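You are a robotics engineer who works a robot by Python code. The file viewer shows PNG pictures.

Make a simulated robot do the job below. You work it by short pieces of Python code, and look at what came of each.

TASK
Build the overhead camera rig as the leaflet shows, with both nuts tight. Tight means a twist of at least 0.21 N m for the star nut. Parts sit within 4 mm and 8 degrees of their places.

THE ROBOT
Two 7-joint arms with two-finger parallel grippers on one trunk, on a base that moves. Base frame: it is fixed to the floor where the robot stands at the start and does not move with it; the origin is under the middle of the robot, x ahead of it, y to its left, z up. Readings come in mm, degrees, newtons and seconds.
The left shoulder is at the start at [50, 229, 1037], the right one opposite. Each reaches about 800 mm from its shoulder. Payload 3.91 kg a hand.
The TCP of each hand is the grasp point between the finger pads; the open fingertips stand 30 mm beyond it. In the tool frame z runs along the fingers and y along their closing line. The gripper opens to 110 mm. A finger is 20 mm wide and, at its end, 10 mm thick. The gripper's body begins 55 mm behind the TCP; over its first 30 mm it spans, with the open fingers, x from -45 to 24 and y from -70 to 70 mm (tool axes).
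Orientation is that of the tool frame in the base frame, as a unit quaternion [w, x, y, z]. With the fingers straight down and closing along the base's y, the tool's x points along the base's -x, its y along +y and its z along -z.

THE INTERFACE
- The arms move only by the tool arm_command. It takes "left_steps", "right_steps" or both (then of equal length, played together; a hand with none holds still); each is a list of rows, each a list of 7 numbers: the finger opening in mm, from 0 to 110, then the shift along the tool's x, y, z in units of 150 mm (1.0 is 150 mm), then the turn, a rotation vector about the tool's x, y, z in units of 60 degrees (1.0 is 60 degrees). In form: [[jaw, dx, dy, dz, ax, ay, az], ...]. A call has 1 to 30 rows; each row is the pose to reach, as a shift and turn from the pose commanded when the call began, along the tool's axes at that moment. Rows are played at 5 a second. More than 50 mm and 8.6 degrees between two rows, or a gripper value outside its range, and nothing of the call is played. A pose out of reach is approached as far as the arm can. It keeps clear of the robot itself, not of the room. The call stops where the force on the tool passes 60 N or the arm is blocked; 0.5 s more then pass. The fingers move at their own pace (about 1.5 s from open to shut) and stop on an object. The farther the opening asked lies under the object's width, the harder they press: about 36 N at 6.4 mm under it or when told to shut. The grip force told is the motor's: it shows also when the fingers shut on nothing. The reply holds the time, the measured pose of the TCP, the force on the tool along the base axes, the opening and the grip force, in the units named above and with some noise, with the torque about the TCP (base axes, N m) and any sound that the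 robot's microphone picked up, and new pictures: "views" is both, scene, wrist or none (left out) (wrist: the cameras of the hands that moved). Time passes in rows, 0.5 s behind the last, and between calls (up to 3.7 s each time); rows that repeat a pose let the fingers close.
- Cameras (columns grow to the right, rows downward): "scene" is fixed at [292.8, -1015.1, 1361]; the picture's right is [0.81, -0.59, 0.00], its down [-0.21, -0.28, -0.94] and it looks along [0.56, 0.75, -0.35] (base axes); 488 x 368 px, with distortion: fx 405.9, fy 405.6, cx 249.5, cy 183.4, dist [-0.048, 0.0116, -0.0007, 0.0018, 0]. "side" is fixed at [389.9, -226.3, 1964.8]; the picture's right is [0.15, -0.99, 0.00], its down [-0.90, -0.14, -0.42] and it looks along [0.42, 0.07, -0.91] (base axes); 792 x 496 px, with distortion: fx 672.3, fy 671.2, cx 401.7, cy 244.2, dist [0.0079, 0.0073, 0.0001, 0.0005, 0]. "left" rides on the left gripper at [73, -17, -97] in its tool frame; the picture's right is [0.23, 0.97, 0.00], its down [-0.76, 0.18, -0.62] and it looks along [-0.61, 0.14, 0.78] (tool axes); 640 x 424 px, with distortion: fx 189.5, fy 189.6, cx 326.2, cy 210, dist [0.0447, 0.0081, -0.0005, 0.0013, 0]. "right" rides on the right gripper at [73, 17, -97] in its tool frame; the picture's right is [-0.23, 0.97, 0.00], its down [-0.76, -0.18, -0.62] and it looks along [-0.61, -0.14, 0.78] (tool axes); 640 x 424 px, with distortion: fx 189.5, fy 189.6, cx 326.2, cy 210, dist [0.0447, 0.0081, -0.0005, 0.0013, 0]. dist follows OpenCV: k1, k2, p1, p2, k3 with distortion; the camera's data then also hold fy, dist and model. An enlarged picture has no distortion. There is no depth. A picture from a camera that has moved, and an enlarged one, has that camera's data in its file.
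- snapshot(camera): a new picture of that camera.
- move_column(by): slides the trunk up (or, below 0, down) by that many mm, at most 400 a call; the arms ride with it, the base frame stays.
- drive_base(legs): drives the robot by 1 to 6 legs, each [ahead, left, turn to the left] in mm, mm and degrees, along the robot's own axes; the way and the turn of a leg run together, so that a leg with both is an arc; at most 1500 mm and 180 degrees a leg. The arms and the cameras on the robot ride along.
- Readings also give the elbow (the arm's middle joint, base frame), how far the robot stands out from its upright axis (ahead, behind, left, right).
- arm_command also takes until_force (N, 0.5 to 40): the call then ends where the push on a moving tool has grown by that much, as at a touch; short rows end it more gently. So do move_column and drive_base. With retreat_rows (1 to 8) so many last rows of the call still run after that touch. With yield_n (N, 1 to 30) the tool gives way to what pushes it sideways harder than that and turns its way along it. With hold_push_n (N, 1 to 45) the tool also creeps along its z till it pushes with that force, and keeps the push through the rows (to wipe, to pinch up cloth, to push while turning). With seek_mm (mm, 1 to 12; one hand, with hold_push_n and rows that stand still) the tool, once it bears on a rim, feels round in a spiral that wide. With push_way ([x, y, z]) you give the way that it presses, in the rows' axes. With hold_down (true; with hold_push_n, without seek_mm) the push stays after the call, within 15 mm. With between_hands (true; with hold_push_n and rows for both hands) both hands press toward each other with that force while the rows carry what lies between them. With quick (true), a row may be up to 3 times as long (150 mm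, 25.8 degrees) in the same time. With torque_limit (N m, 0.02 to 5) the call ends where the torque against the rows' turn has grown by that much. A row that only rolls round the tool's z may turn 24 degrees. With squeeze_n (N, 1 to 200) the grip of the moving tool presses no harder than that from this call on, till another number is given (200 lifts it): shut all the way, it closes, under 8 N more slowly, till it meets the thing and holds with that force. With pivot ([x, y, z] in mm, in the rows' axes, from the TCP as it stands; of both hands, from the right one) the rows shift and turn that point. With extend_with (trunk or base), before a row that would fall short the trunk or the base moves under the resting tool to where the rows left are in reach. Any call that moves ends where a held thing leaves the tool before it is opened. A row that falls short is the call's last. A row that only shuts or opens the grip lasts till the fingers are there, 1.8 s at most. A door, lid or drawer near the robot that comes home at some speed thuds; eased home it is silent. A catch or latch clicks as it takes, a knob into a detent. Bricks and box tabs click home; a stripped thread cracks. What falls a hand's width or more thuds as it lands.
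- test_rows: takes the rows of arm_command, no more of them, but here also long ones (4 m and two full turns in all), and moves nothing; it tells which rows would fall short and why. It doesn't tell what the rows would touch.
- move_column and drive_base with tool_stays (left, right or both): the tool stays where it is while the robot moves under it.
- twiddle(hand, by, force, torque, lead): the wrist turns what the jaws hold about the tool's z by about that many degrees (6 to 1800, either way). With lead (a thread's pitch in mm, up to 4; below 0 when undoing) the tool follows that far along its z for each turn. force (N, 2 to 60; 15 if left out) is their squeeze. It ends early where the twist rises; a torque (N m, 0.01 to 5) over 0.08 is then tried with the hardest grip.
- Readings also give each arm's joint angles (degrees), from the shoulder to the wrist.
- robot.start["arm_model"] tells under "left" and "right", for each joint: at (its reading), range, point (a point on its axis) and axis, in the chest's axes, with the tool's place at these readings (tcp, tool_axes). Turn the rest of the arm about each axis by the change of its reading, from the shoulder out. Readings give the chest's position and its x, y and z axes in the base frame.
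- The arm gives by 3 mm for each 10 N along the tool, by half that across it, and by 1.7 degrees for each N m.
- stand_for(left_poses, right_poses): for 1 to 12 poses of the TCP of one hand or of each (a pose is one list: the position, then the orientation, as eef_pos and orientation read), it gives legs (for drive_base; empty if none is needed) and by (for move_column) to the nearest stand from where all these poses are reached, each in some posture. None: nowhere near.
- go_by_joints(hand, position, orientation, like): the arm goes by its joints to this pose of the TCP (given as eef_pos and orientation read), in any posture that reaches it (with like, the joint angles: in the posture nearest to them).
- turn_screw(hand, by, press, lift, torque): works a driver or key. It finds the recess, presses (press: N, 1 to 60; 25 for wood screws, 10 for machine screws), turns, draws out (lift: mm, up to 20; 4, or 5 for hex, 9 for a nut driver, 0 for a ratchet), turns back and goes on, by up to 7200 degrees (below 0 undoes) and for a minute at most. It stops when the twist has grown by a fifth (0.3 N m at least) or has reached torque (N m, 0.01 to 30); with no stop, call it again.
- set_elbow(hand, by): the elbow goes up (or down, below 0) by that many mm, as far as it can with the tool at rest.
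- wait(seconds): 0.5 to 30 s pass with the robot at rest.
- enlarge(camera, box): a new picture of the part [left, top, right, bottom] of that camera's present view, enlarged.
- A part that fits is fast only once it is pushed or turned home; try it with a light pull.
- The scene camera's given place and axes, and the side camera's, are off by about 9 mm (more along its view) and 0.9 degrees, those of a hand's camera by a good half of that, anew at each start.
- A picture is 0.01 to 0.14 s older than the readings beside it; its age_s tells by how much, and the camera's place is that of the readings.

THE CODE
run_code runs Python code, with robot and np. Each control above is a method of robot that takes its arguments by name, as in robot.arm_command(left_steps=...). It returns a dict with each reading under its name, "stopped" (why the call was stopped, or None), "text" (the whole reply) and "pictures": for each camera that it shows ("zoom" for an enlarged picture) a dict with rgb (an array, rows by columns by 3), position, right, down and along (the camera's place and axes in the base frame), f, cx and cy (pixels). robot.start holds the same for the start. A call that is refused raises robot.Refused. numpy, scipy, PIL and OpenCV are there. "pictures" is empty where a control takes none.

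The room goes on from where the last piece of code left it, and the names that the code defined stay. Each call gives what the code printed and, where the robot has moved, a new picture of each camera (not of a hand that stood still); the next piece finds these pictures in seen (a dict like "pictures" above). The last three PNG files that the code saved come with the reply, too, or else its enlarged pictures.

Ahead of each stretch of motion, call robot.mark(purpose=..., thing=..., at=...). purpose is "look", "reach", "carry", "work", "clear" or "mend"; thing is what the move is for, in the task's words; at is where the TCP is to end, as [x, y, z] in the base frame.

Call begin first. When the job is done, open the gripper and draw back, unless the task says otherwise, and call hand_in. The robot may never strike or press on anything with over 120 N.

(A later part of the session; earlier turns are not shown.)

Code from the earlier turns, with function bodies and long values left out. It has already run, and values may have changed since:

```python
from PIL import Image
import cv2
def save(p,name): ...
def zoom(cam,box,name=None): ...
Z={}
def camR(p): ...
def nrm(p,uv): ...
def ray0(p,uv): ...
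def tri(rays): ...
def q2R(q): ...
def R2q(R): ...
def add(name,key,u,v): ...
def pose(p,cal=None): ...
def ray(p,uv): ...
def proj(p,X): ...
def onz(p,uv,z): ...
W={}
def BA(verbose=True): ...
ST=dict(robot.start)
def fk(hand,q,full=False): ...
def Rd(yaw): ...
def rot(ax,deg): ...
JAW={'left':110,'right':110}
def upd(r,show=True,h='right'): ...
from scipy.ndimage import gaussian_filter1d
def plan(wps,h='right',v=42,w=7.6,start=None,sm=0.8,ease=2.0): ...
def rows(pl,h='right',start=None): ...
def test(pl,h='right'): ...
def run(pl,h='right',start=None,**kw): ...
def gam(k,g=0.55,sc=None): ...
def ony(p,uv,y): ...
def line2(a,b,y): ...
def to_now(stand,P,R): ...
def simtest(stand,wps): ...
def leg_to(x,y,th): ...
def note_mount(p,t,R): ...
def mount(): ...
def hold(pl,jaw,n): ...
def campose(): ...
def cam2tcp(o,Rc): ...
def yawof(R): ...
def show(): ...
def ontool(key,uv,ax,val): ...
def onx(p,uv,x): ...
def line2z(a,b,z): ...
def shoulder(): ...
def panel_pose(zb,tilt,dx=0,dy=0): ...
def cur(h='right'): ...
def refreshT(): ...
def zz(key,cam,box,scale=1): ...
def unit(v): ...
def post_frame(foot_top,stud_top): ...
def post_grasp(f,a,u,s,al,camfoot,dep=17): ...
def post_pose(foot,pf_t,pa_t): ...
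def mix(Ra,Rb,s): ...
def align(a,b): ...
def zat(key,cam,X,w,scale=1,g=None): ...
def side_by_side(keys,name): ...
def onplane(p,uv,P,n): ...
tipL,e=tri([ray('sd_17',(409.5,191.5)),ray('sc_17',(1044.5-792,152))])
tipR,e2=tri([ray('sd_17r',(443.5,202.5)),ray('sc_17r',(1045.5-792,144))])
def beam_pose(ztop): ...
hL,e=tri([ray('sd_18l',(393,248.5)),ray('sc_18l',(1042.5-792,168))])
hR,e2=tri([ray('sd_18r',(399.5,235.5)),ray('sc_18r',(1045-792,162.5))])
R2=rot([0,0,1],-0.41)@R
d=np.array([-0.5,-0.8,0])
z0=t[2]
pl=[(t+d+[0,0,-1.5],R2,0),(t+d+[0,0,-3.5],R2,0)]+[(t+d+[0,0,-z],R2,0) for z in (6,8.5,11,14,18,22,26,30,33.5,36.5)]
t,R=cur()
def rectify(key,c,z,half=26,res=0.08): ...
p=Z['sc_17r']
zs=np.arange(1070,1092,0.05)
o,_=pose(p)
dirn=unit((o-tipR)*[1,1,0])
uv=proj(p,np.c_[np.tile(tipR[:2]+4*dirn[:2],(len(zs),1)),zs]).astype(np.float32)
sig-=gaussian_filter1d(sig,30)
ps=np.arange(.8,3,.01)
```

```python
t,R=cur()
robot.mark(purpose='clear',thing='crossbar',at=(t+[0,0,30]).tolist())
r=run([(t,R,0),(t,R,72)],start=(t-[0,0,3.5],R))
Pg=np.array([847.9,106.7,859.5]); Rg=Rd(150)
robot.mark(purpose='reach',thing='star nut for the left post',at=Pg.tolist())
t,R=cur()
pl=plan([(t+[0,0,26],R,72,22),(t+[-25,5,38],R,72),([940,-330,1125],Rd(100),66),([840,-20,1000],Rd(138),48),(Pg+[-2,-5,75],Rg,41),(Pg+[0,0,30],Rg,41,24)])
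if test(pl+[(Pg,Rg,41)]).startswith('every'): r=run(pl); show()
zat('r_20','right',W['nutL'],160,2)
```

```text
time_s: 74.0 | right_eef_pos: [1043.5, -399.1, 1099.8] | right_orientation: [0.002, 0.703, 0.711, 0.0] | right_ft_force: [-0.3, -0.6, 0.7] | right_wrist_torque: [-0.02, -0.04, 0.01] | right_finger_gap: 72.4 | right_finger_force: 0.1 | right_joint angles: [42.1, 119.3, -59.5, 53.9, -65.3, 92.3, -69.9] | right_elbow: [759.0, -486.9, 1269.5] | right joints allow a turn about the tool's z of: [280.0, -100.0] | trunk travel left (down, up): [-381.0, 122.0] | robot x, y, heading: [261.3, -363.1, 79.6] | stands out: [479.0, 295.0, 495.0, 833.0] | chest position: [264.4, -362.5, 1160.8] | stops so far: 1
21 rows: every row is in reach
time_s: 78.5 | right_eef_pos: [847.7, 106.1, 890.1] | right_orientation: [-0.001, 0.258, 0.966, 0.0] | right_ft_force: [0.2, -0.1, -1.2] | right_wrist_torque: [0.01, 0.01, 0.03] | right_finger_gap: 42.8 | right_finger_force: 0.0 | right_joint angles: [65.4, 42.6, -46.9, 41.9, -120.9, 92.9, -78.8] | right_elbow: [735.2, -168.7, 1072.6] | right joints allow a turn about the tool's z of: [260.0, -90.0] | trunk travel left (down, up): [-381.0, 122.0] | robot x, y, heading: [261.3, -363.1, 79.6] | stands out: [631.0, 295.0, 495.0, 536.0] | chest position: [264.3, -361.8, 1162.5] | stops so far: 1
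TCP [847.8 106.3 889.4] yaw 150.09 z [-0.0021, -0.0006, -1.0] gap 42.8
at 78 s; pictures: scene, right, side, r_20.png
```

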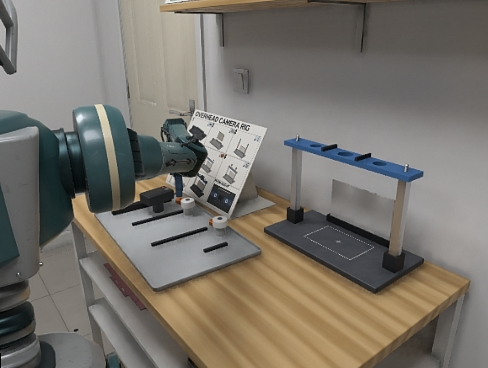

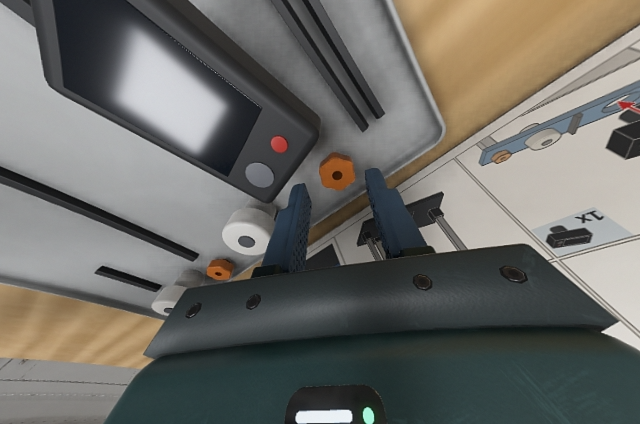

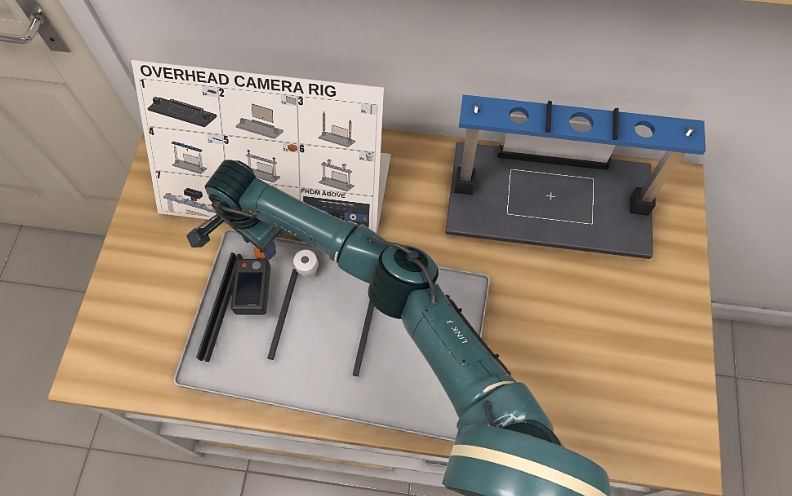

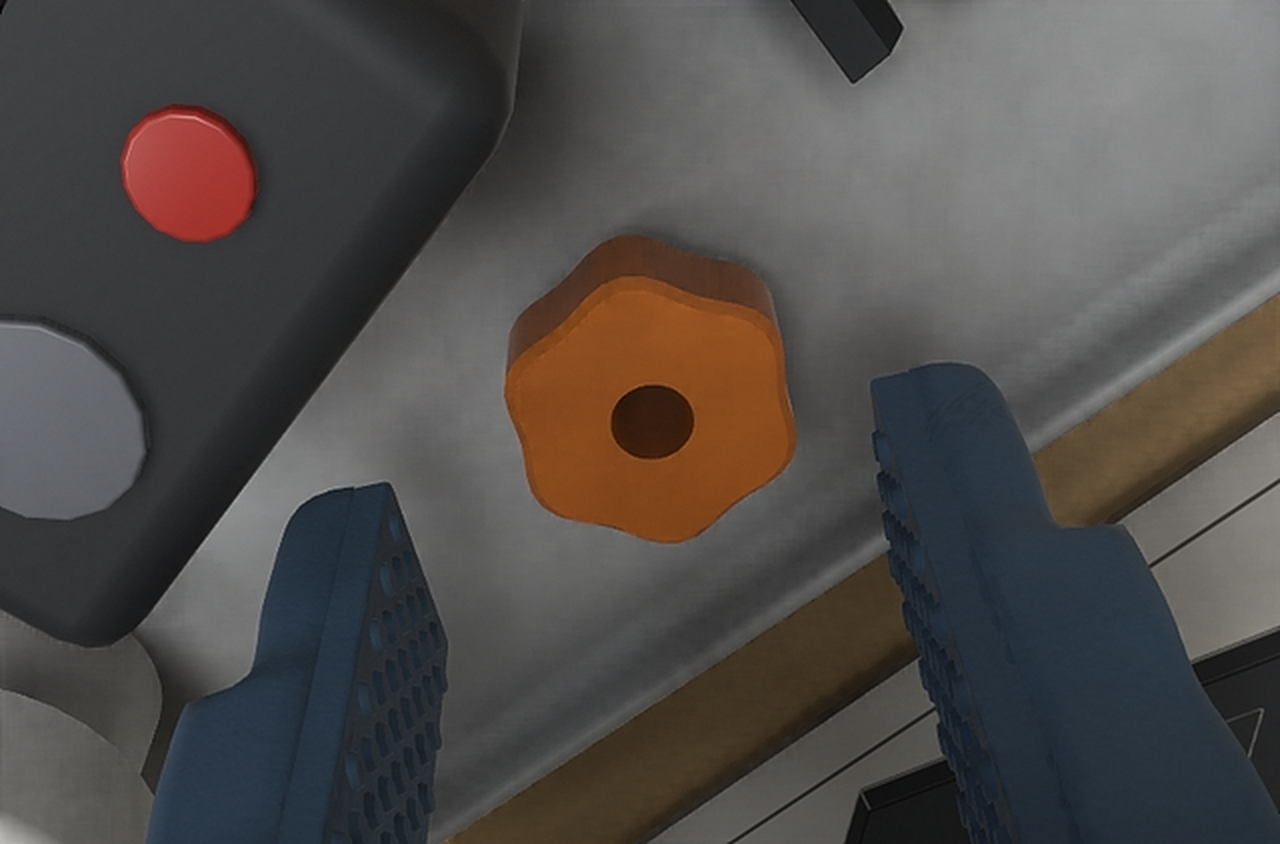

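```python
for n,u,v in [('nutL',652.5,423),('red',189,178),('grey',38,423)]:
    print(n,proj('r_20',W[n])[0]-[u,v],onz('r_20',(u,v),W[n][2])-W[n])
    if n!='grey': add(n,'r_20',u,v)
add('nutL','sc_nL',493,322); add('nutR','sd_nR',403,258); add('lampL','sc_nL',718,344)
BA(); print(W['nutL'],W['nutR'],'in tool',ontool('r_20',(652.5,423),2,889.4-W['nutL'][2]))
print('rim',line2(('r_20',(1035,440),(1275,280)),('sd_nR',(0,67),(790,203)),0),line2(('r_20',(1035,440),(1275,280)),('sd_nR',(0,67),(790,203)),-100))
Pg=np.r_[W['nutL'][:2],859.3]
r=run(plan([(Pg,Rd(149.5),41,12)])); show()
zat('r_21','right',W['nutL'],110,2)
```

```text
nutL [-6.6 -3.7] [0.8 0.2 0. ]
red [-15.  -14.7] [ 1.2 -0.   0. ]
grey [-17.7  -8.7] [1.2 0.3 0. ]
side [-0.96, 2.81, 4.5, -0.08, -0.09, 0.12]
scene [-0.87, 1.47, -11.31, -0.18, 0.59, 0.64]
left [-4.48, 3.04, -1.22, 0.34, -0.41, 0.03]
right [-6.26, -4.62, 2.39, -0.15, -0.65, 0.08]
screws [ 22.5  25.5  46.5 -64.2] cost 91.90941561651765 523 sd cross [0.4 0.4 0.4]
res rFR r_7 [1.4 1.2]
res bhR r_beam [ 1.2 -1.1]
res bFR r_beam [ 1.1 -1.1]
res bNL l_beam [-2.2  0.2]
[848.5 107.2 840.2] [849.8 -99.7 840.2] in tool [-0.7  1.4 49.2]
rim [870.9   0.  844.3] [ 867.9 -100.   843.6]
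time_s: 79.8 | right_eef_pos: [846.6, 107.4, 859.8] | right_orientation: [-0.001, 0.263, 0.965, 0.0] | right_ft_force: [0.7, -0.5, 0.0] | right_wrist_torque: [-0.01, 0.0, -0.01] | right_finger_gap: 42.8 | right_finger_force: 0.2 | right_joint angles: [63.7, 40.8, -47.5, 38.1, -120.9, 88.9, -79.9] | right_elbow: [727.6, -170.3, 1065.7] | right joints allow a turn about the tool's z of: [260.0, -90.0] | trunk travel left (down, up): [-381.0, 122.0] | robot x, y, heading: [261.3, -363.1, 79.6] | stands out: [632.0, 295.0, 495.0, 536.0] | chest position: [264.3, -361.8, 1162.5] | stops so far: 1
TCP [847.1 107.1 860.1] yaw 149.54 z [-0.0018, -0.0003, -1.0] gap 42.8
at 80 s; pictures: scene, right, side, r_21.png
```

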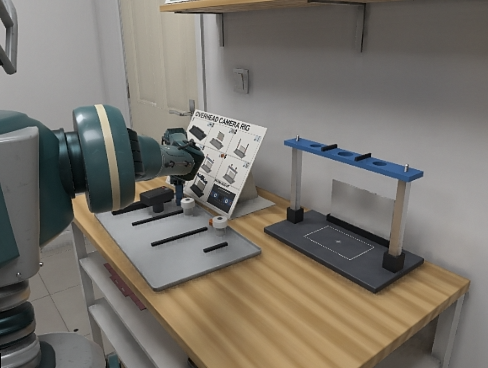

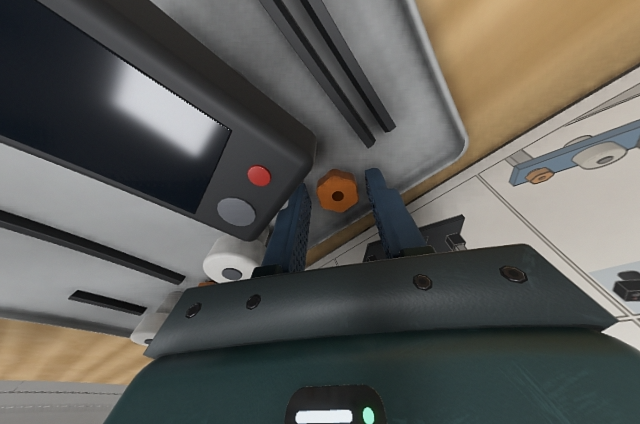

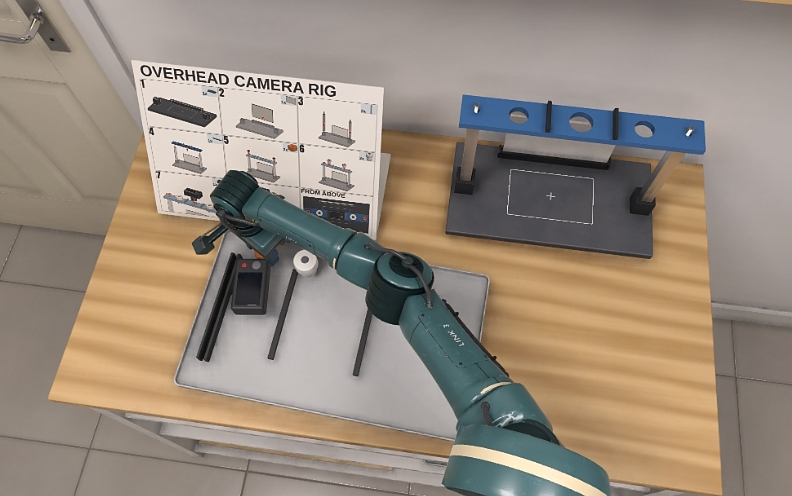

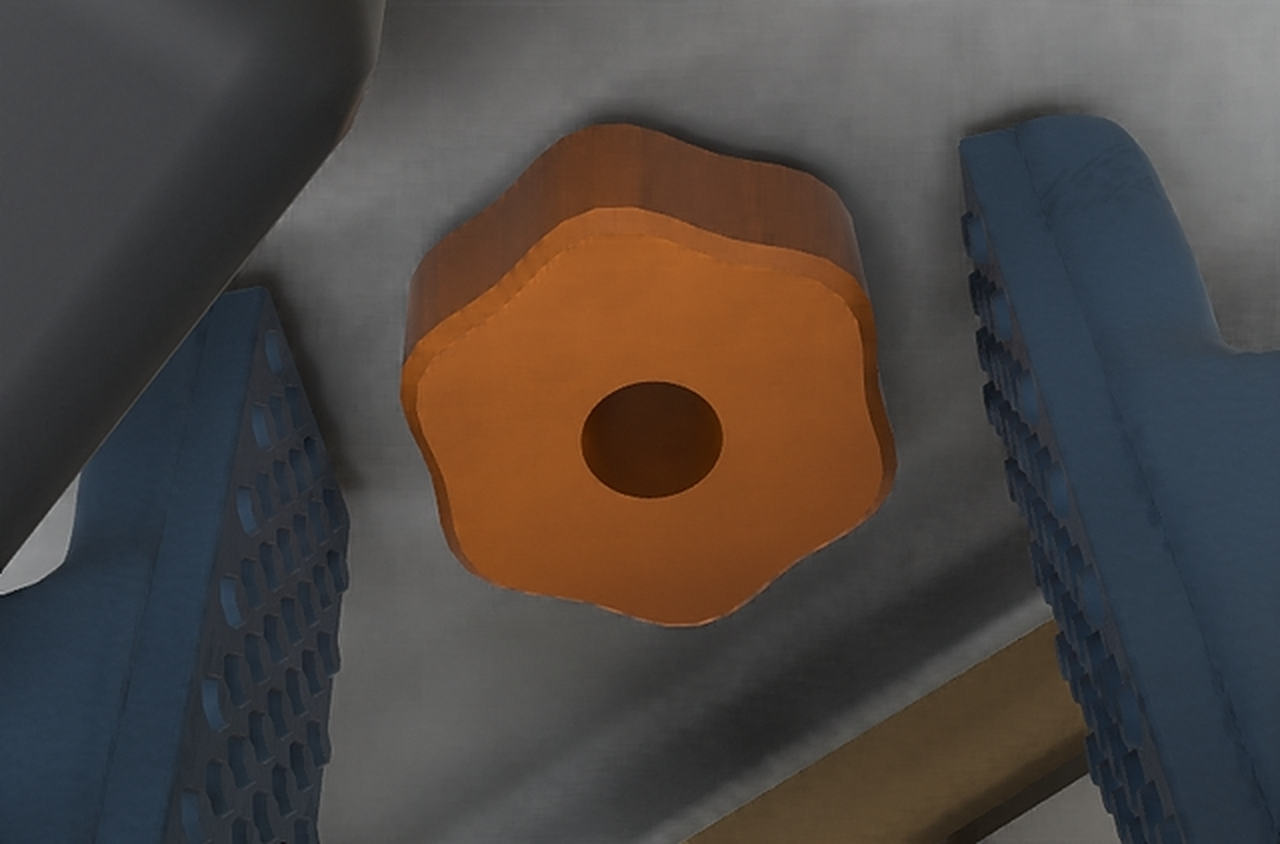

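```python
t,R=cur(); n_t=ontool('r_21',(652,441),2,t[2]-W['nutL'][2]); print(n_t,'finger corners',ontool('r_21',(266,287),2,30),ontool('r_21',(959,141),2,30),ontool('r_21',(350,525),2,30))
d=R@np.array([n_t[0],n_t[1],0.6])
r=run([(t+d,R,40),(t+d,R,0),(t+d,R,0)]); show(); t,R=cur(); zn=t[2]-W['nutL'][2]
zat('r_22','right',W['nutL'],110,1)
```

```text
[-1.5  0.6 19.8] finger corners [  9.1 -22.2  30. ] [ 9.1 22.4 30. ] [-10.5 -22.3  30. ]
time_s: 80.7 | right_eef_pos: [849.6, 108.7, 858.8] | right_orientation: [-0.001, 0.263, 0.965, 0.0] | right_ft_force: [-0.1, 0.4, 0.6] | right_mean force: [0.41, 0.24, -0.1] | right_wrist_torque: [0.01, 0.0, -0.01] | right_finger_gap: 26.5 | right_finger_force: 36.9 | right_joint angles: [64.0, 40.6, -47.6, 37.0, -121.0, 88.5, -80.5] | right_elbow: [725.8, -163.6, 1068.7] | right joints allow a turn about the tool's z of: [260.0, -90.0] | trunk travel left (down, up): [-381.0, 122.0] | robot x, y, heading: [261.3, -363.1, 79.6] | stands out: [633.0, 295.0, 495.0, 538.0] | chest position: [264.4, -361.8, 1162.5] | stops so far: 1
TCP [849.7 107.6 858.8] yaw 149.54 z [-0.0029, 0.0001, -1.0] gap 26.5
at 81 s; pictures: scene, right, side, r_22.png
```

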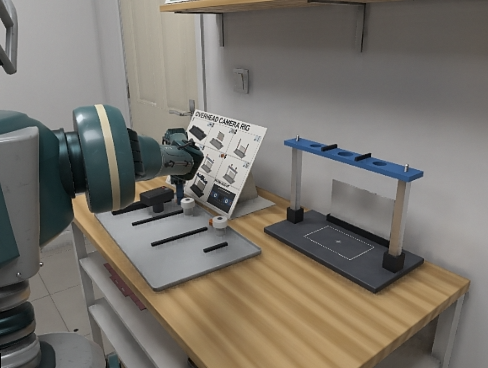

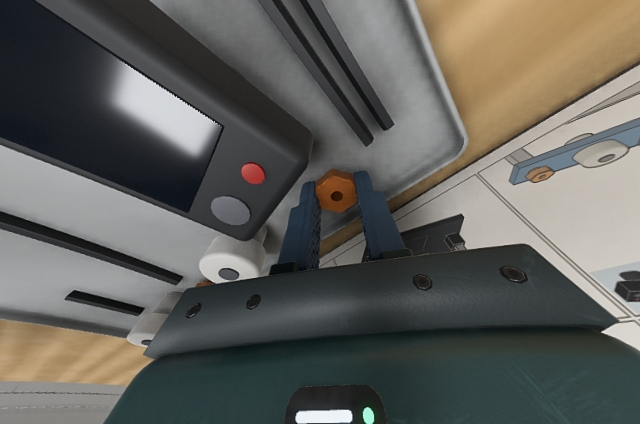

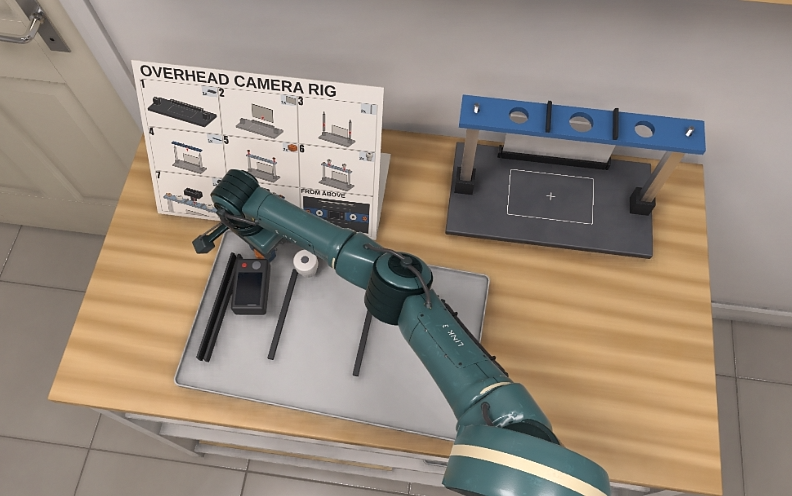

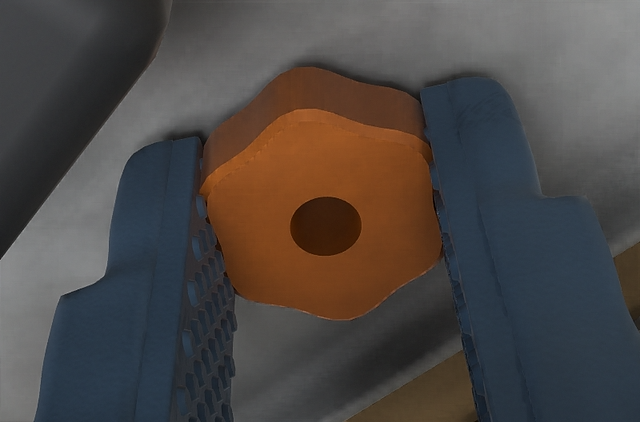

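```python
n_t=ontool('r_22',(325.5,227),2,zn); print(n_t)
t,R=cur(); Ph=np.array([1040.0,-241.6,1138]); Rh=Rd(150)
robot.mark(purpose='carry',thing='star nut onto the left stud',at=[1040,-241.6,1128])
pl=plan([(t+[0,0,25],R,0,20),(t+[-3,-12,85],R,0),([870,-130,1090],Rh,0),([975,-228,1155],Rh,0),(Ph+[-4,0,14],Rh,0,26),(Ph,Rh,0,10)])
if test(pl).startswith('every'): r=run(pl); show()
zat('sd_23','side',[1040,-242,1108],50); zat('sc_23','scene',[1040,-242,1102],36); side_by_side(['sd_23','sc_23'],'tops')
zat('r_23','right',[1040,-242,1110],110,1)
```

```text
[-0.6 -0.  18.6]
19 rows: every row is in reach
time_s: 84.8 | right_eef_pos: [1037.4, -241.7, 1137.8] | right_orientation: [0.0, 0.258, 0.966, 0.002] | right_ft_force: [-1.1, 0.2, -0.2] | right_wrist_torque: [-0.01, -0.03, -0.03] | right_finger_gap: 26.5 | right_finger_force: 36.3 | right_joint angles: [6.2, 107.6, -4.6, 46.9, -78.1, 103.0, -114.0] | right_elbow: [789.6, -398.8, 1254.6] | right joints allow a turn about the tool's z of: [290.0, -50.0] | trunk travel left (down, up): [-381.0, 122.0] | robot x, y, heading: [261.3, -363.1, 79.6] | stands out: [479.0, 295.0, 495.0, 788.0] | chest position: [264.4, -361.8, 1162.7] | stops so far: 1
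TCP [1037.7 -241.6 1138.4] yaw 150.13 z [0.0006, 0.0035, -1.0] gap 26.5
sd_23 x0 0
sc_23 x0 792
at 85 s; pictures: scene, right, side, tops.png, r_23.png
```

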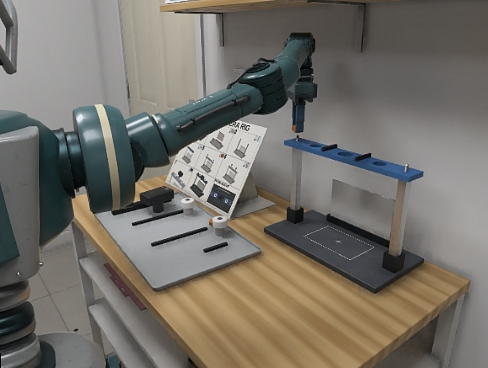

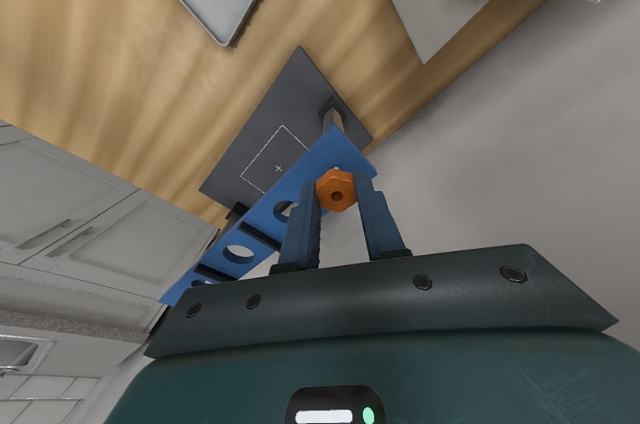

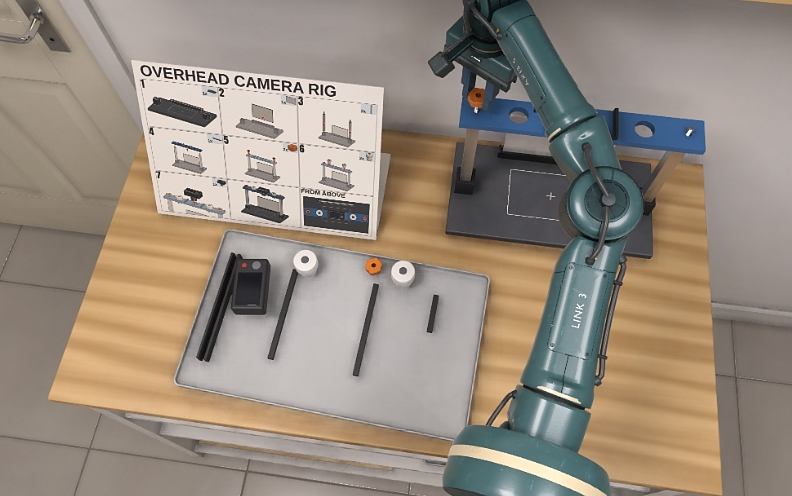

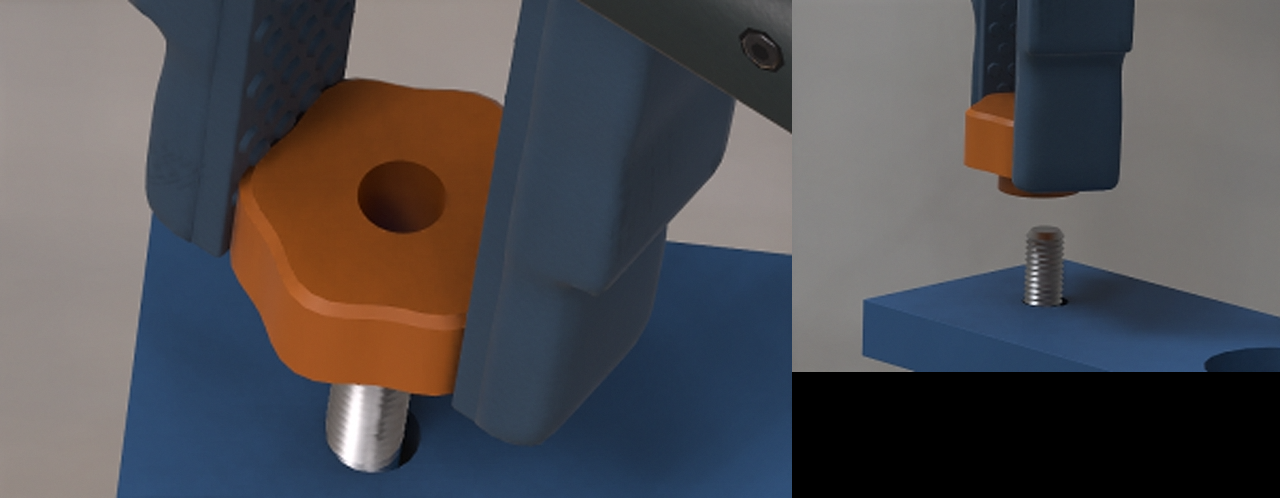

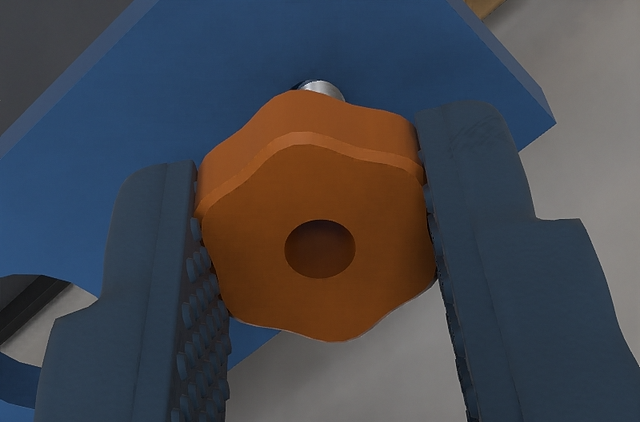

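```python
def axis_xy(obs):  # vertical axis through image points from two cameras
    A=[];b=[]
    for k,uv in obs:
        o,d=ray(k,uv); n=unit([-d[1],d[0]]); A.append(n); b.append(n@o[:2])
    return np.linalg.lstsq(np.array(A),np.array(b),rcond=None)[0]
def z_on_axis(k,uv,xy):
    o,d=ray(k,uv); s=(np.array(xy)-o[:2])@d[:2]/(d[:2]@d[:2]); return o[2]+s*d[2]
nxy=axis_xy([('sd_23',(402,197)),('sc_23',(1039.5-792,188))]); sxy=axis_xy([('sd_23',(368.5,400)),('sc_23',(1046-792,229))])
print('nut',nxy,z_on_axis('sd_23',(402,197),nxy),z_on_axis('sc_23',(1039.5-792,188),nxy),'stud',sxy,z_on_axis('sc_23',(1046-792,229),sxy))
t,R=cur(); print(t+R@n_t,ontool('r_23',(320,249),2,18.6),onz('sd_23',(402,197),t[2]-18.6-.6))
```

```text
nut [1038.5 -241.4] 1119.3979460651267 1103.1784469398497 stud [1040.7 -241.4] 1094.2410706489309
[1038.1 -241.9 1119.9] [-0.5  0.  18.6] [1038.6 -241.4 1119.2]
at 85 s; pictures: none, as the robot has not moved
```

```python
t,R=cur(); Rh=Rd(150)
r=run([(t+[1.2,0,-2.5],Rh,0),(t+[2.1,0.05,-5],Rh,0),(t+[2.1,0.05,-6],Rh,0)]); show()
zat('sd_24','side',[1040,-242,1108],50); zat('sc_24','scene',[1040,-242,1102],36); side_by_side(['sd_24','sc_24'],'tops')
```

```text
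time_s: 85.9 | right_eef_pos: [1039.5, -240.7, 1132.7] | right_orientation: [0.001, 0.258, 0.966, 0.001] | right_ft_force: [-1.2, 0.0, -0.3] | right_wrist_torque: [-0.02, -0.02, 0.0] | right_finger_gap: 26.5 | right_finger_force: 35.6 | right_joint angles: [6.3, 107.1, -5.0, 46.9, -78.4, 102.5, -114.0] | right_elbow: [793.7, -398.7, 1254.1] | right joints allow a turn about the tool's z of: [290.0, -50.0] | trunk travel left (down, up): [-381.0, 122.0] | robot x, y, heading: [261.3, -363.1, 79.6] | stands out: [479.0, 295.0, 495.0, 789.0] | chest position: [264.3, -361.8, 1162.7] | stops so far: 1
TCP [1039.3 -241.8 1132.5] yaw 150.07 z [0.0013, 0.0021, -1.0] gap 26.5
sd_24 x0 0
sc_24 x0 792
at 86 s; pictures: scene, right, side, tops.png
```

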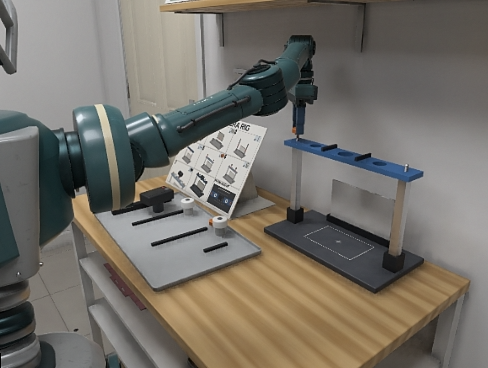

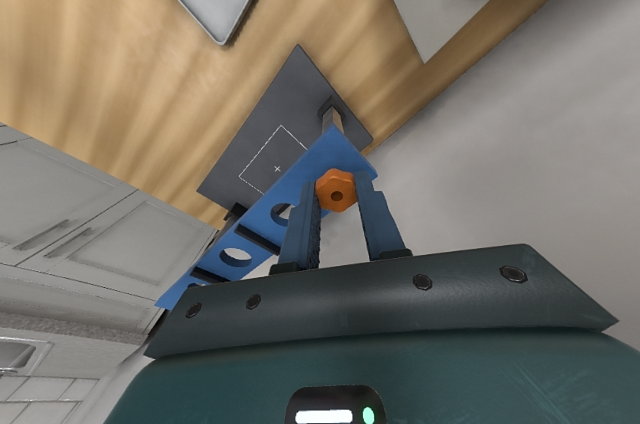

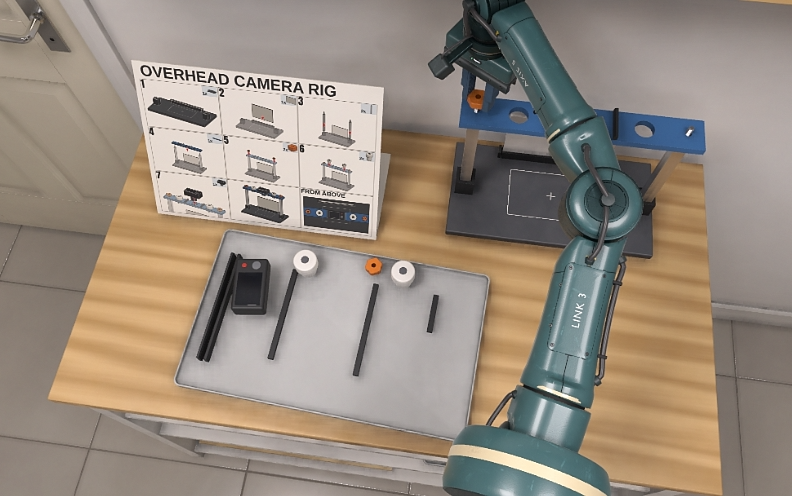

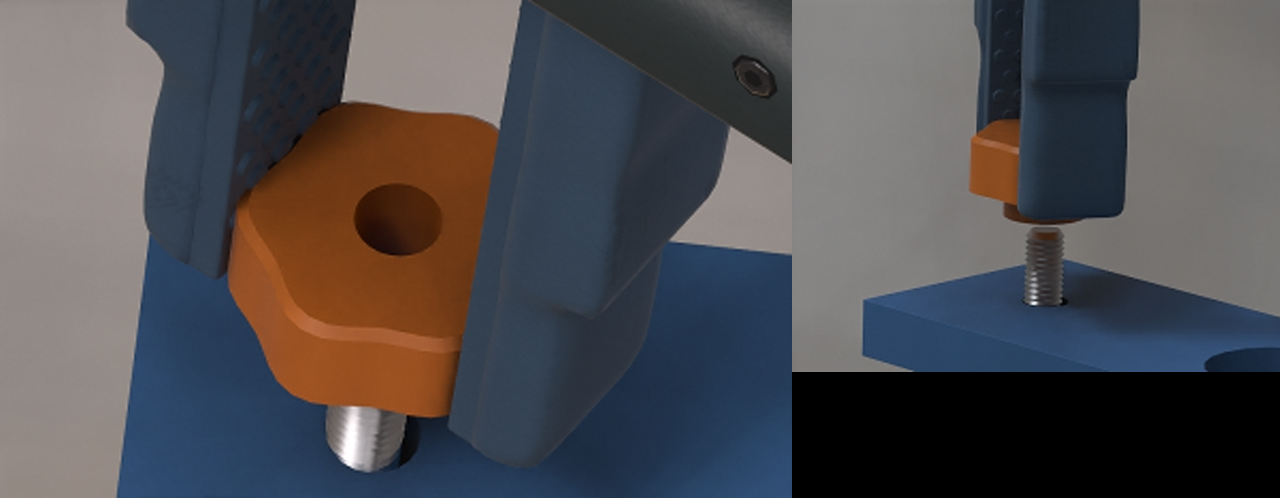

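```python
nxy=axis_xy([('sd_24',(398,219.5)),('sc_24',(1044.5-792,215))]); print(nxy,sxy,z_on_axis('sd_24',(398,219.5),nxy))
t,R=cur(); d=np.r_[sxy-nxy,0]; z0=t[2]
r=run([(t+d+[0,0,-z],R,0) for z in np.arange(1.2,15,1.2)],until_force=4); show(); print('sank',z0-cur()[0][2])
zat('sd_25','side',[1040,-242,1108],50); zat('sc_25','scene',[1040,-242,1102],36); side_by_side(['sd_25','sc_25'],'tops')
```

```text
[1040.2 -241.4] [1040.7 -241.4] 1113.650981722277
time_s: 88.5 | right_eef_pos: [1041.4, -241.8, 1118.5] | right_orientation: [0.001, 0.258, 0.966, 0.002] | right_ft_force: [-0.9, -0.5, 0.6] | right_wrist_torque: [-0.02, -0.02, -0.01] | right_finger_gap: 26.5 | right_finger_force: 36.1 | right_joint angles: [9.6, 105.5, -7.8, 48.6, -79.7, 101.5, -113.2] | right_elbow: [794.0, -404.5, 1244.4] | right joints allow a turn about the tool's z of: [290.0, -60.0] | trunk travel left (down, up): [-381.0, 122.0] | robot x, y, heading: [261.3, -363.1, 79.6] | stands out: [479.0, 295.0, 495.0, 790.0] | chest position: [264.0, -361.9, 1162.8] | stops so far: 1
TCP [1040.9 -242.4 1119.1] yaw 150.04 z [0.002, 0.0029, -1.0] gap 26.5
sank 13.336180814456156
sd_25 x0 0
sc_25 x0 792
at 88 s; pictures: scene, right, side, tops.png
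```

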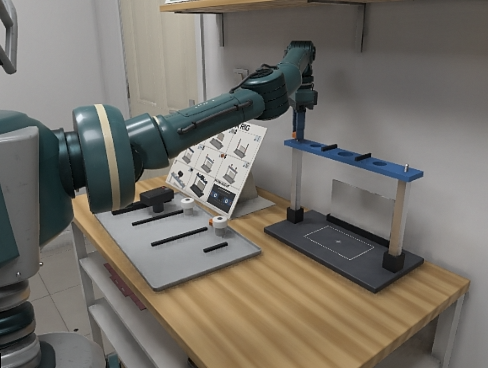

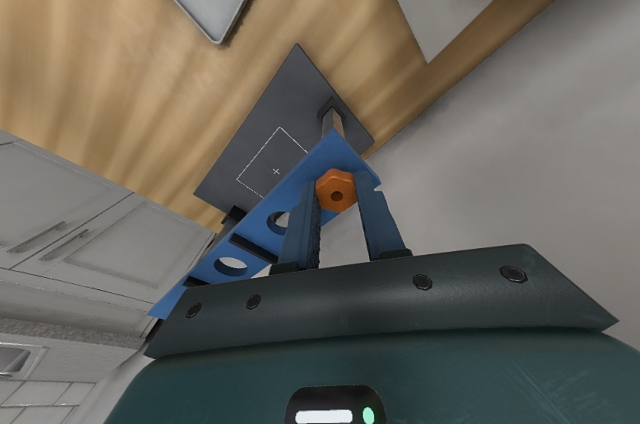

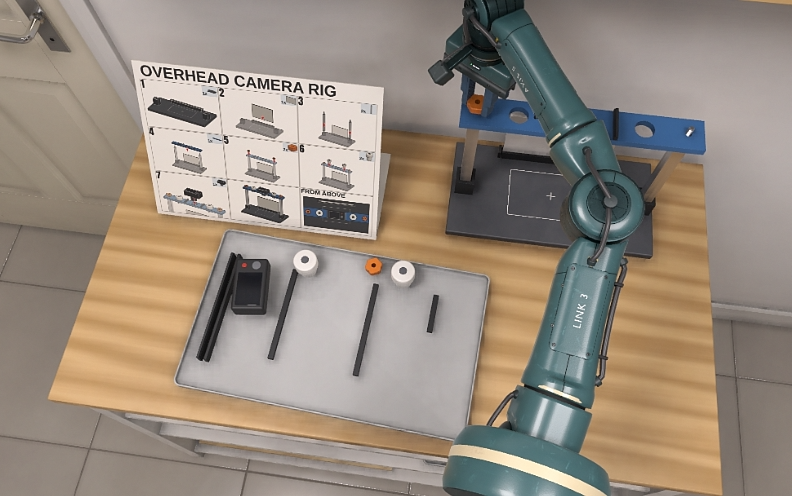

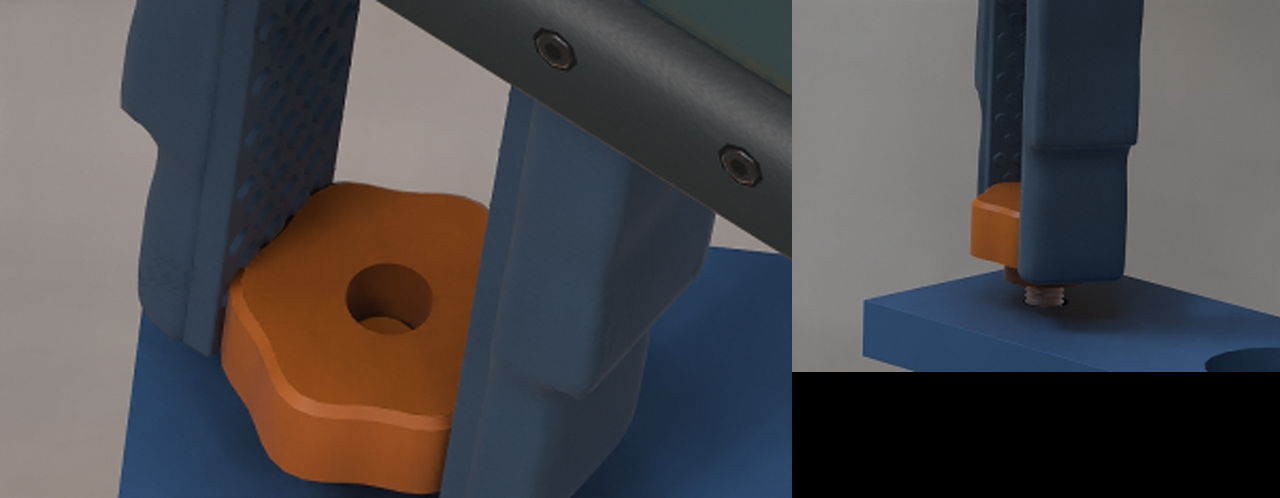

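```python
t,R=cur(); z1=t[2]
r=run([(t+[0,0,-z],R,0) for z in np.arange(.7,6.5,.7)],until_force=3); show(); print('sank',z1-cur()[0][2])
zat('sd_26','side',[1040,-242,1095],50); zat('sc_26','scene',[1040,-242,1090],30); side_by_side(['sd_26','sc_26'],'tops')
```

```text
time_s: 89.8 | right_eef_pos: [1041.1, -242.2, 1118.5] | right_orientation: [0.001, 0.258, 0.966, 0.002] | right_ft_force: [-0.4, 0.1, 0.7] | right_wrist_torque: [0.01, -0.05, 0.04] | right_finger_gap: 26.5 | right_finger_force: 36.2 | right_joint angles: [10.4, 105.5, -8.3, 48.9, -79.8, 101.6, -113.1] | right_elbow: [792.6, -403.2, 1246.6] | right joints allow a turn about the tool's z of: [290.0, -60.0] | trunk travel left (down, up): [-382.0, 121.0] | robot x, y, heading: [261.3, -363.1, 79.6] | stands out: [479.0, 295.0, 495.0, 789.0] | chest position: [264.2, -361.8, 1162.6] | stops so far: 1 | stopped in row 4 (right hand): the force on the tool changed by as much as was asked; the commanded pose now lies on the row's line, as far along as the tool got
STOPPED: stopped in row 4 (right hand): the force on the tool changed by as much as was asked; the commanded pose now lies on the row's line, as far along as the tool got
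TCP [1040.6 -242.8 1119.1] yaw 150.05 z [0.0023, 0.003, -1.0] gap 26.5
sank 0.007968786147785067
sd_26 x0 0
sc_26 x0 792
at 90 s; pictures: scene, side, tops.png
```

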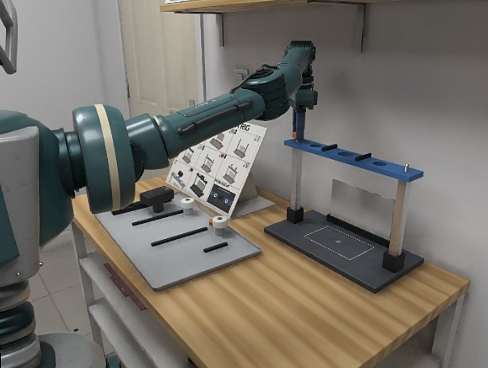

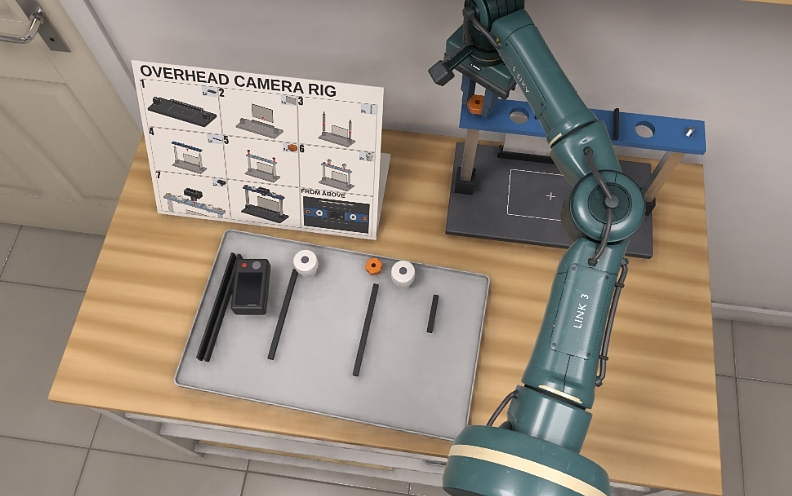

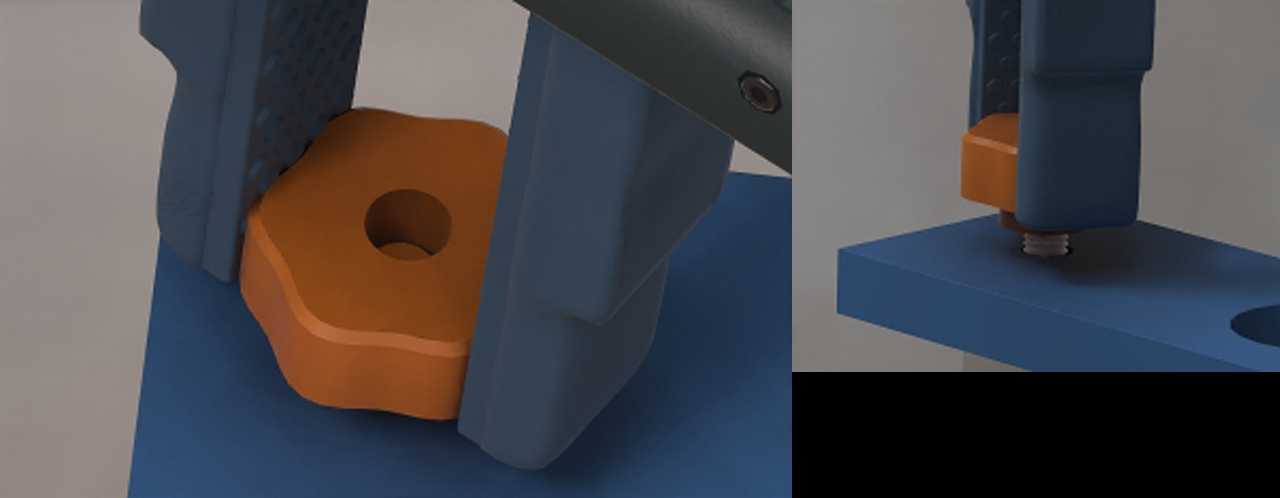

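```python
robot.mark(purpose='work',thing='star nut on the left post',at=[1040.7,-241.8,1114])
r=upd(robot.twiddle(hand='right',by=360,force=15,torque=0.3,lead=1.25)); show(); JAW['right']=ST['right_finger_gap']
zat('sd_27','side',[1040,-242,1095],50); zat('sc_27','scene',[1040,-242,1090],30); side_by_side(['sd_27','sc_27'],'tops')
```

```text
time_s: 103.0 | right_eef_pos: [1041.8, -242.8, 1116.8] | right_orientation: [0.007, 0.966, -0.26, 0.002] | right_ft_force: [1.0, 0.2, 1.3] | right_mean force: [-0.3, 0.4, 0.06] | right_wrist_torque: [0.01, 0.0, 0.01] | right_finger_gap: 42.4 | right_finger_force: 0.0 | right_joint angles: [0.8, 114.9, -22.2, 48.1, -58.6, 92.4, 63.2] | right_elbow: [782.3, -390.0, 1287.1] | trunk travel left (down, up): [-382.0, 121.0] | robot x, y, heading: [261.3, -363.2, 79.6] | stands out: [479.0, 295.0, 495.0, 832.0] | chest position: [264.2, -361.8, 1162.8] | stops so far: 1 | fingers rolled: 360.0 | strokes: 3
TCP [1041.8 -243.2 1117.3] yaw -30.12 z [0.0014, -0.0143, -0.9999] gap 42.4
sd_27 x0 0
sc_27 x0 792
at 103 s; pictures: scene, right, side, tops.png
```

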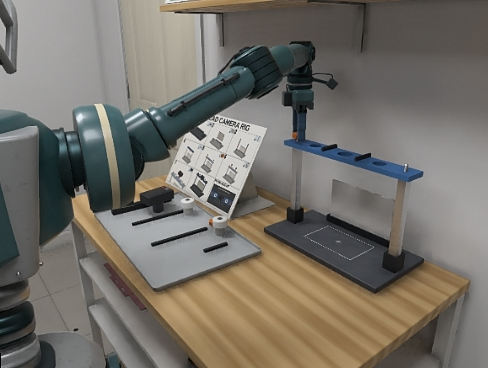

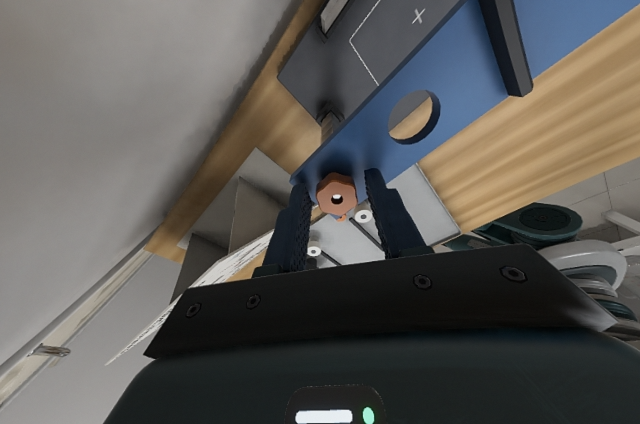

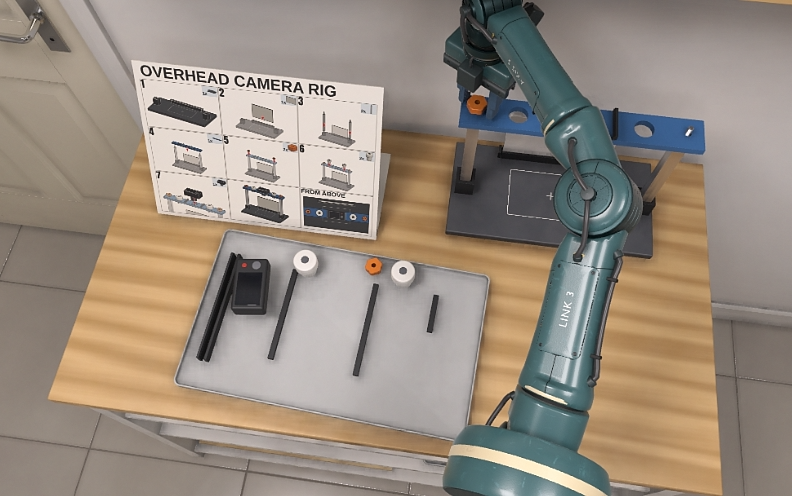

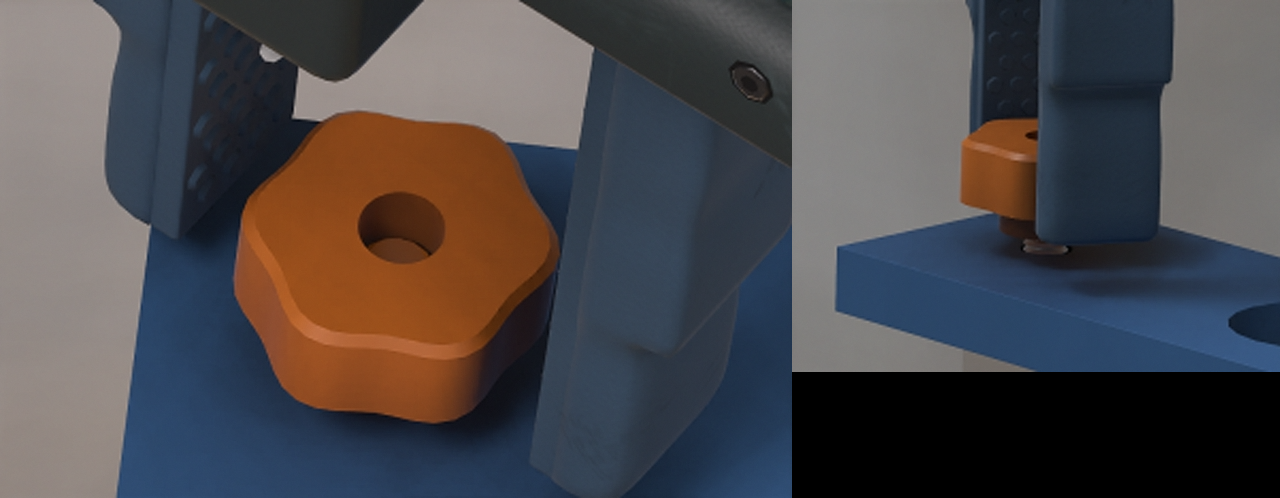

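```python
r=upd(robot.twiddle(hand='right',by=1500,force=15,torque=0.3,lead=1.25)); show(); JAW['right']=ST['right_finger_gap']
zat('sd_28','side',[1040,-242,1095],50); zat('sc_28','scene',[1040,-242,1090],30); side_by_side(['sd_28','sc_28'],'tops')
zat('r_28','right',[1040,-242,1095],110,1)
```

```text
time_s: 153.7 | right_eef_pos: [1039.9, -241.4, 1114.8] | right_orientation: [0.007, 0.996, 0.083, 0.005] | right_ft_force: [0.3, -0.1, -0.6] | right_mean force: [-0.41, 0.08, 0.05] | right_wrist_torque: [0.01, 0.0, -0.01] | right_finger_gap: 42.4 | right_finger_force: 0.1 | right_joint angles: [0.3, 116.9, -26.3, 50.1, -54.3, 89.5, 23.4] | right_elbow: [777.5, -385.4, 1295.5] | trunk travel left (down, up): [-383.0, 120.0] | robot x, y, heading: [261.3, -363.1, 79.6] | stands out: [479.0, 295.0, 495.0, 839.0] | chest position: [264.2, -361.8, 1162.8] | stops so far: 1 | fingers rolled: 1095.0 | strokes: 9 | stopped: the twist at the wrist rose to the torque asked for
STOPPED: the twist at the wrist rose to the torque asked for
TCP [1039.7 -241.4 1114.9] yaw 9.52 z [0.0101, -0.013, -0.9999] gap 42.4
sd_28 x0 0
sc_28 x0 792
at 154 s; pictures: scene, right, side, tops.png, r_28.png
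```

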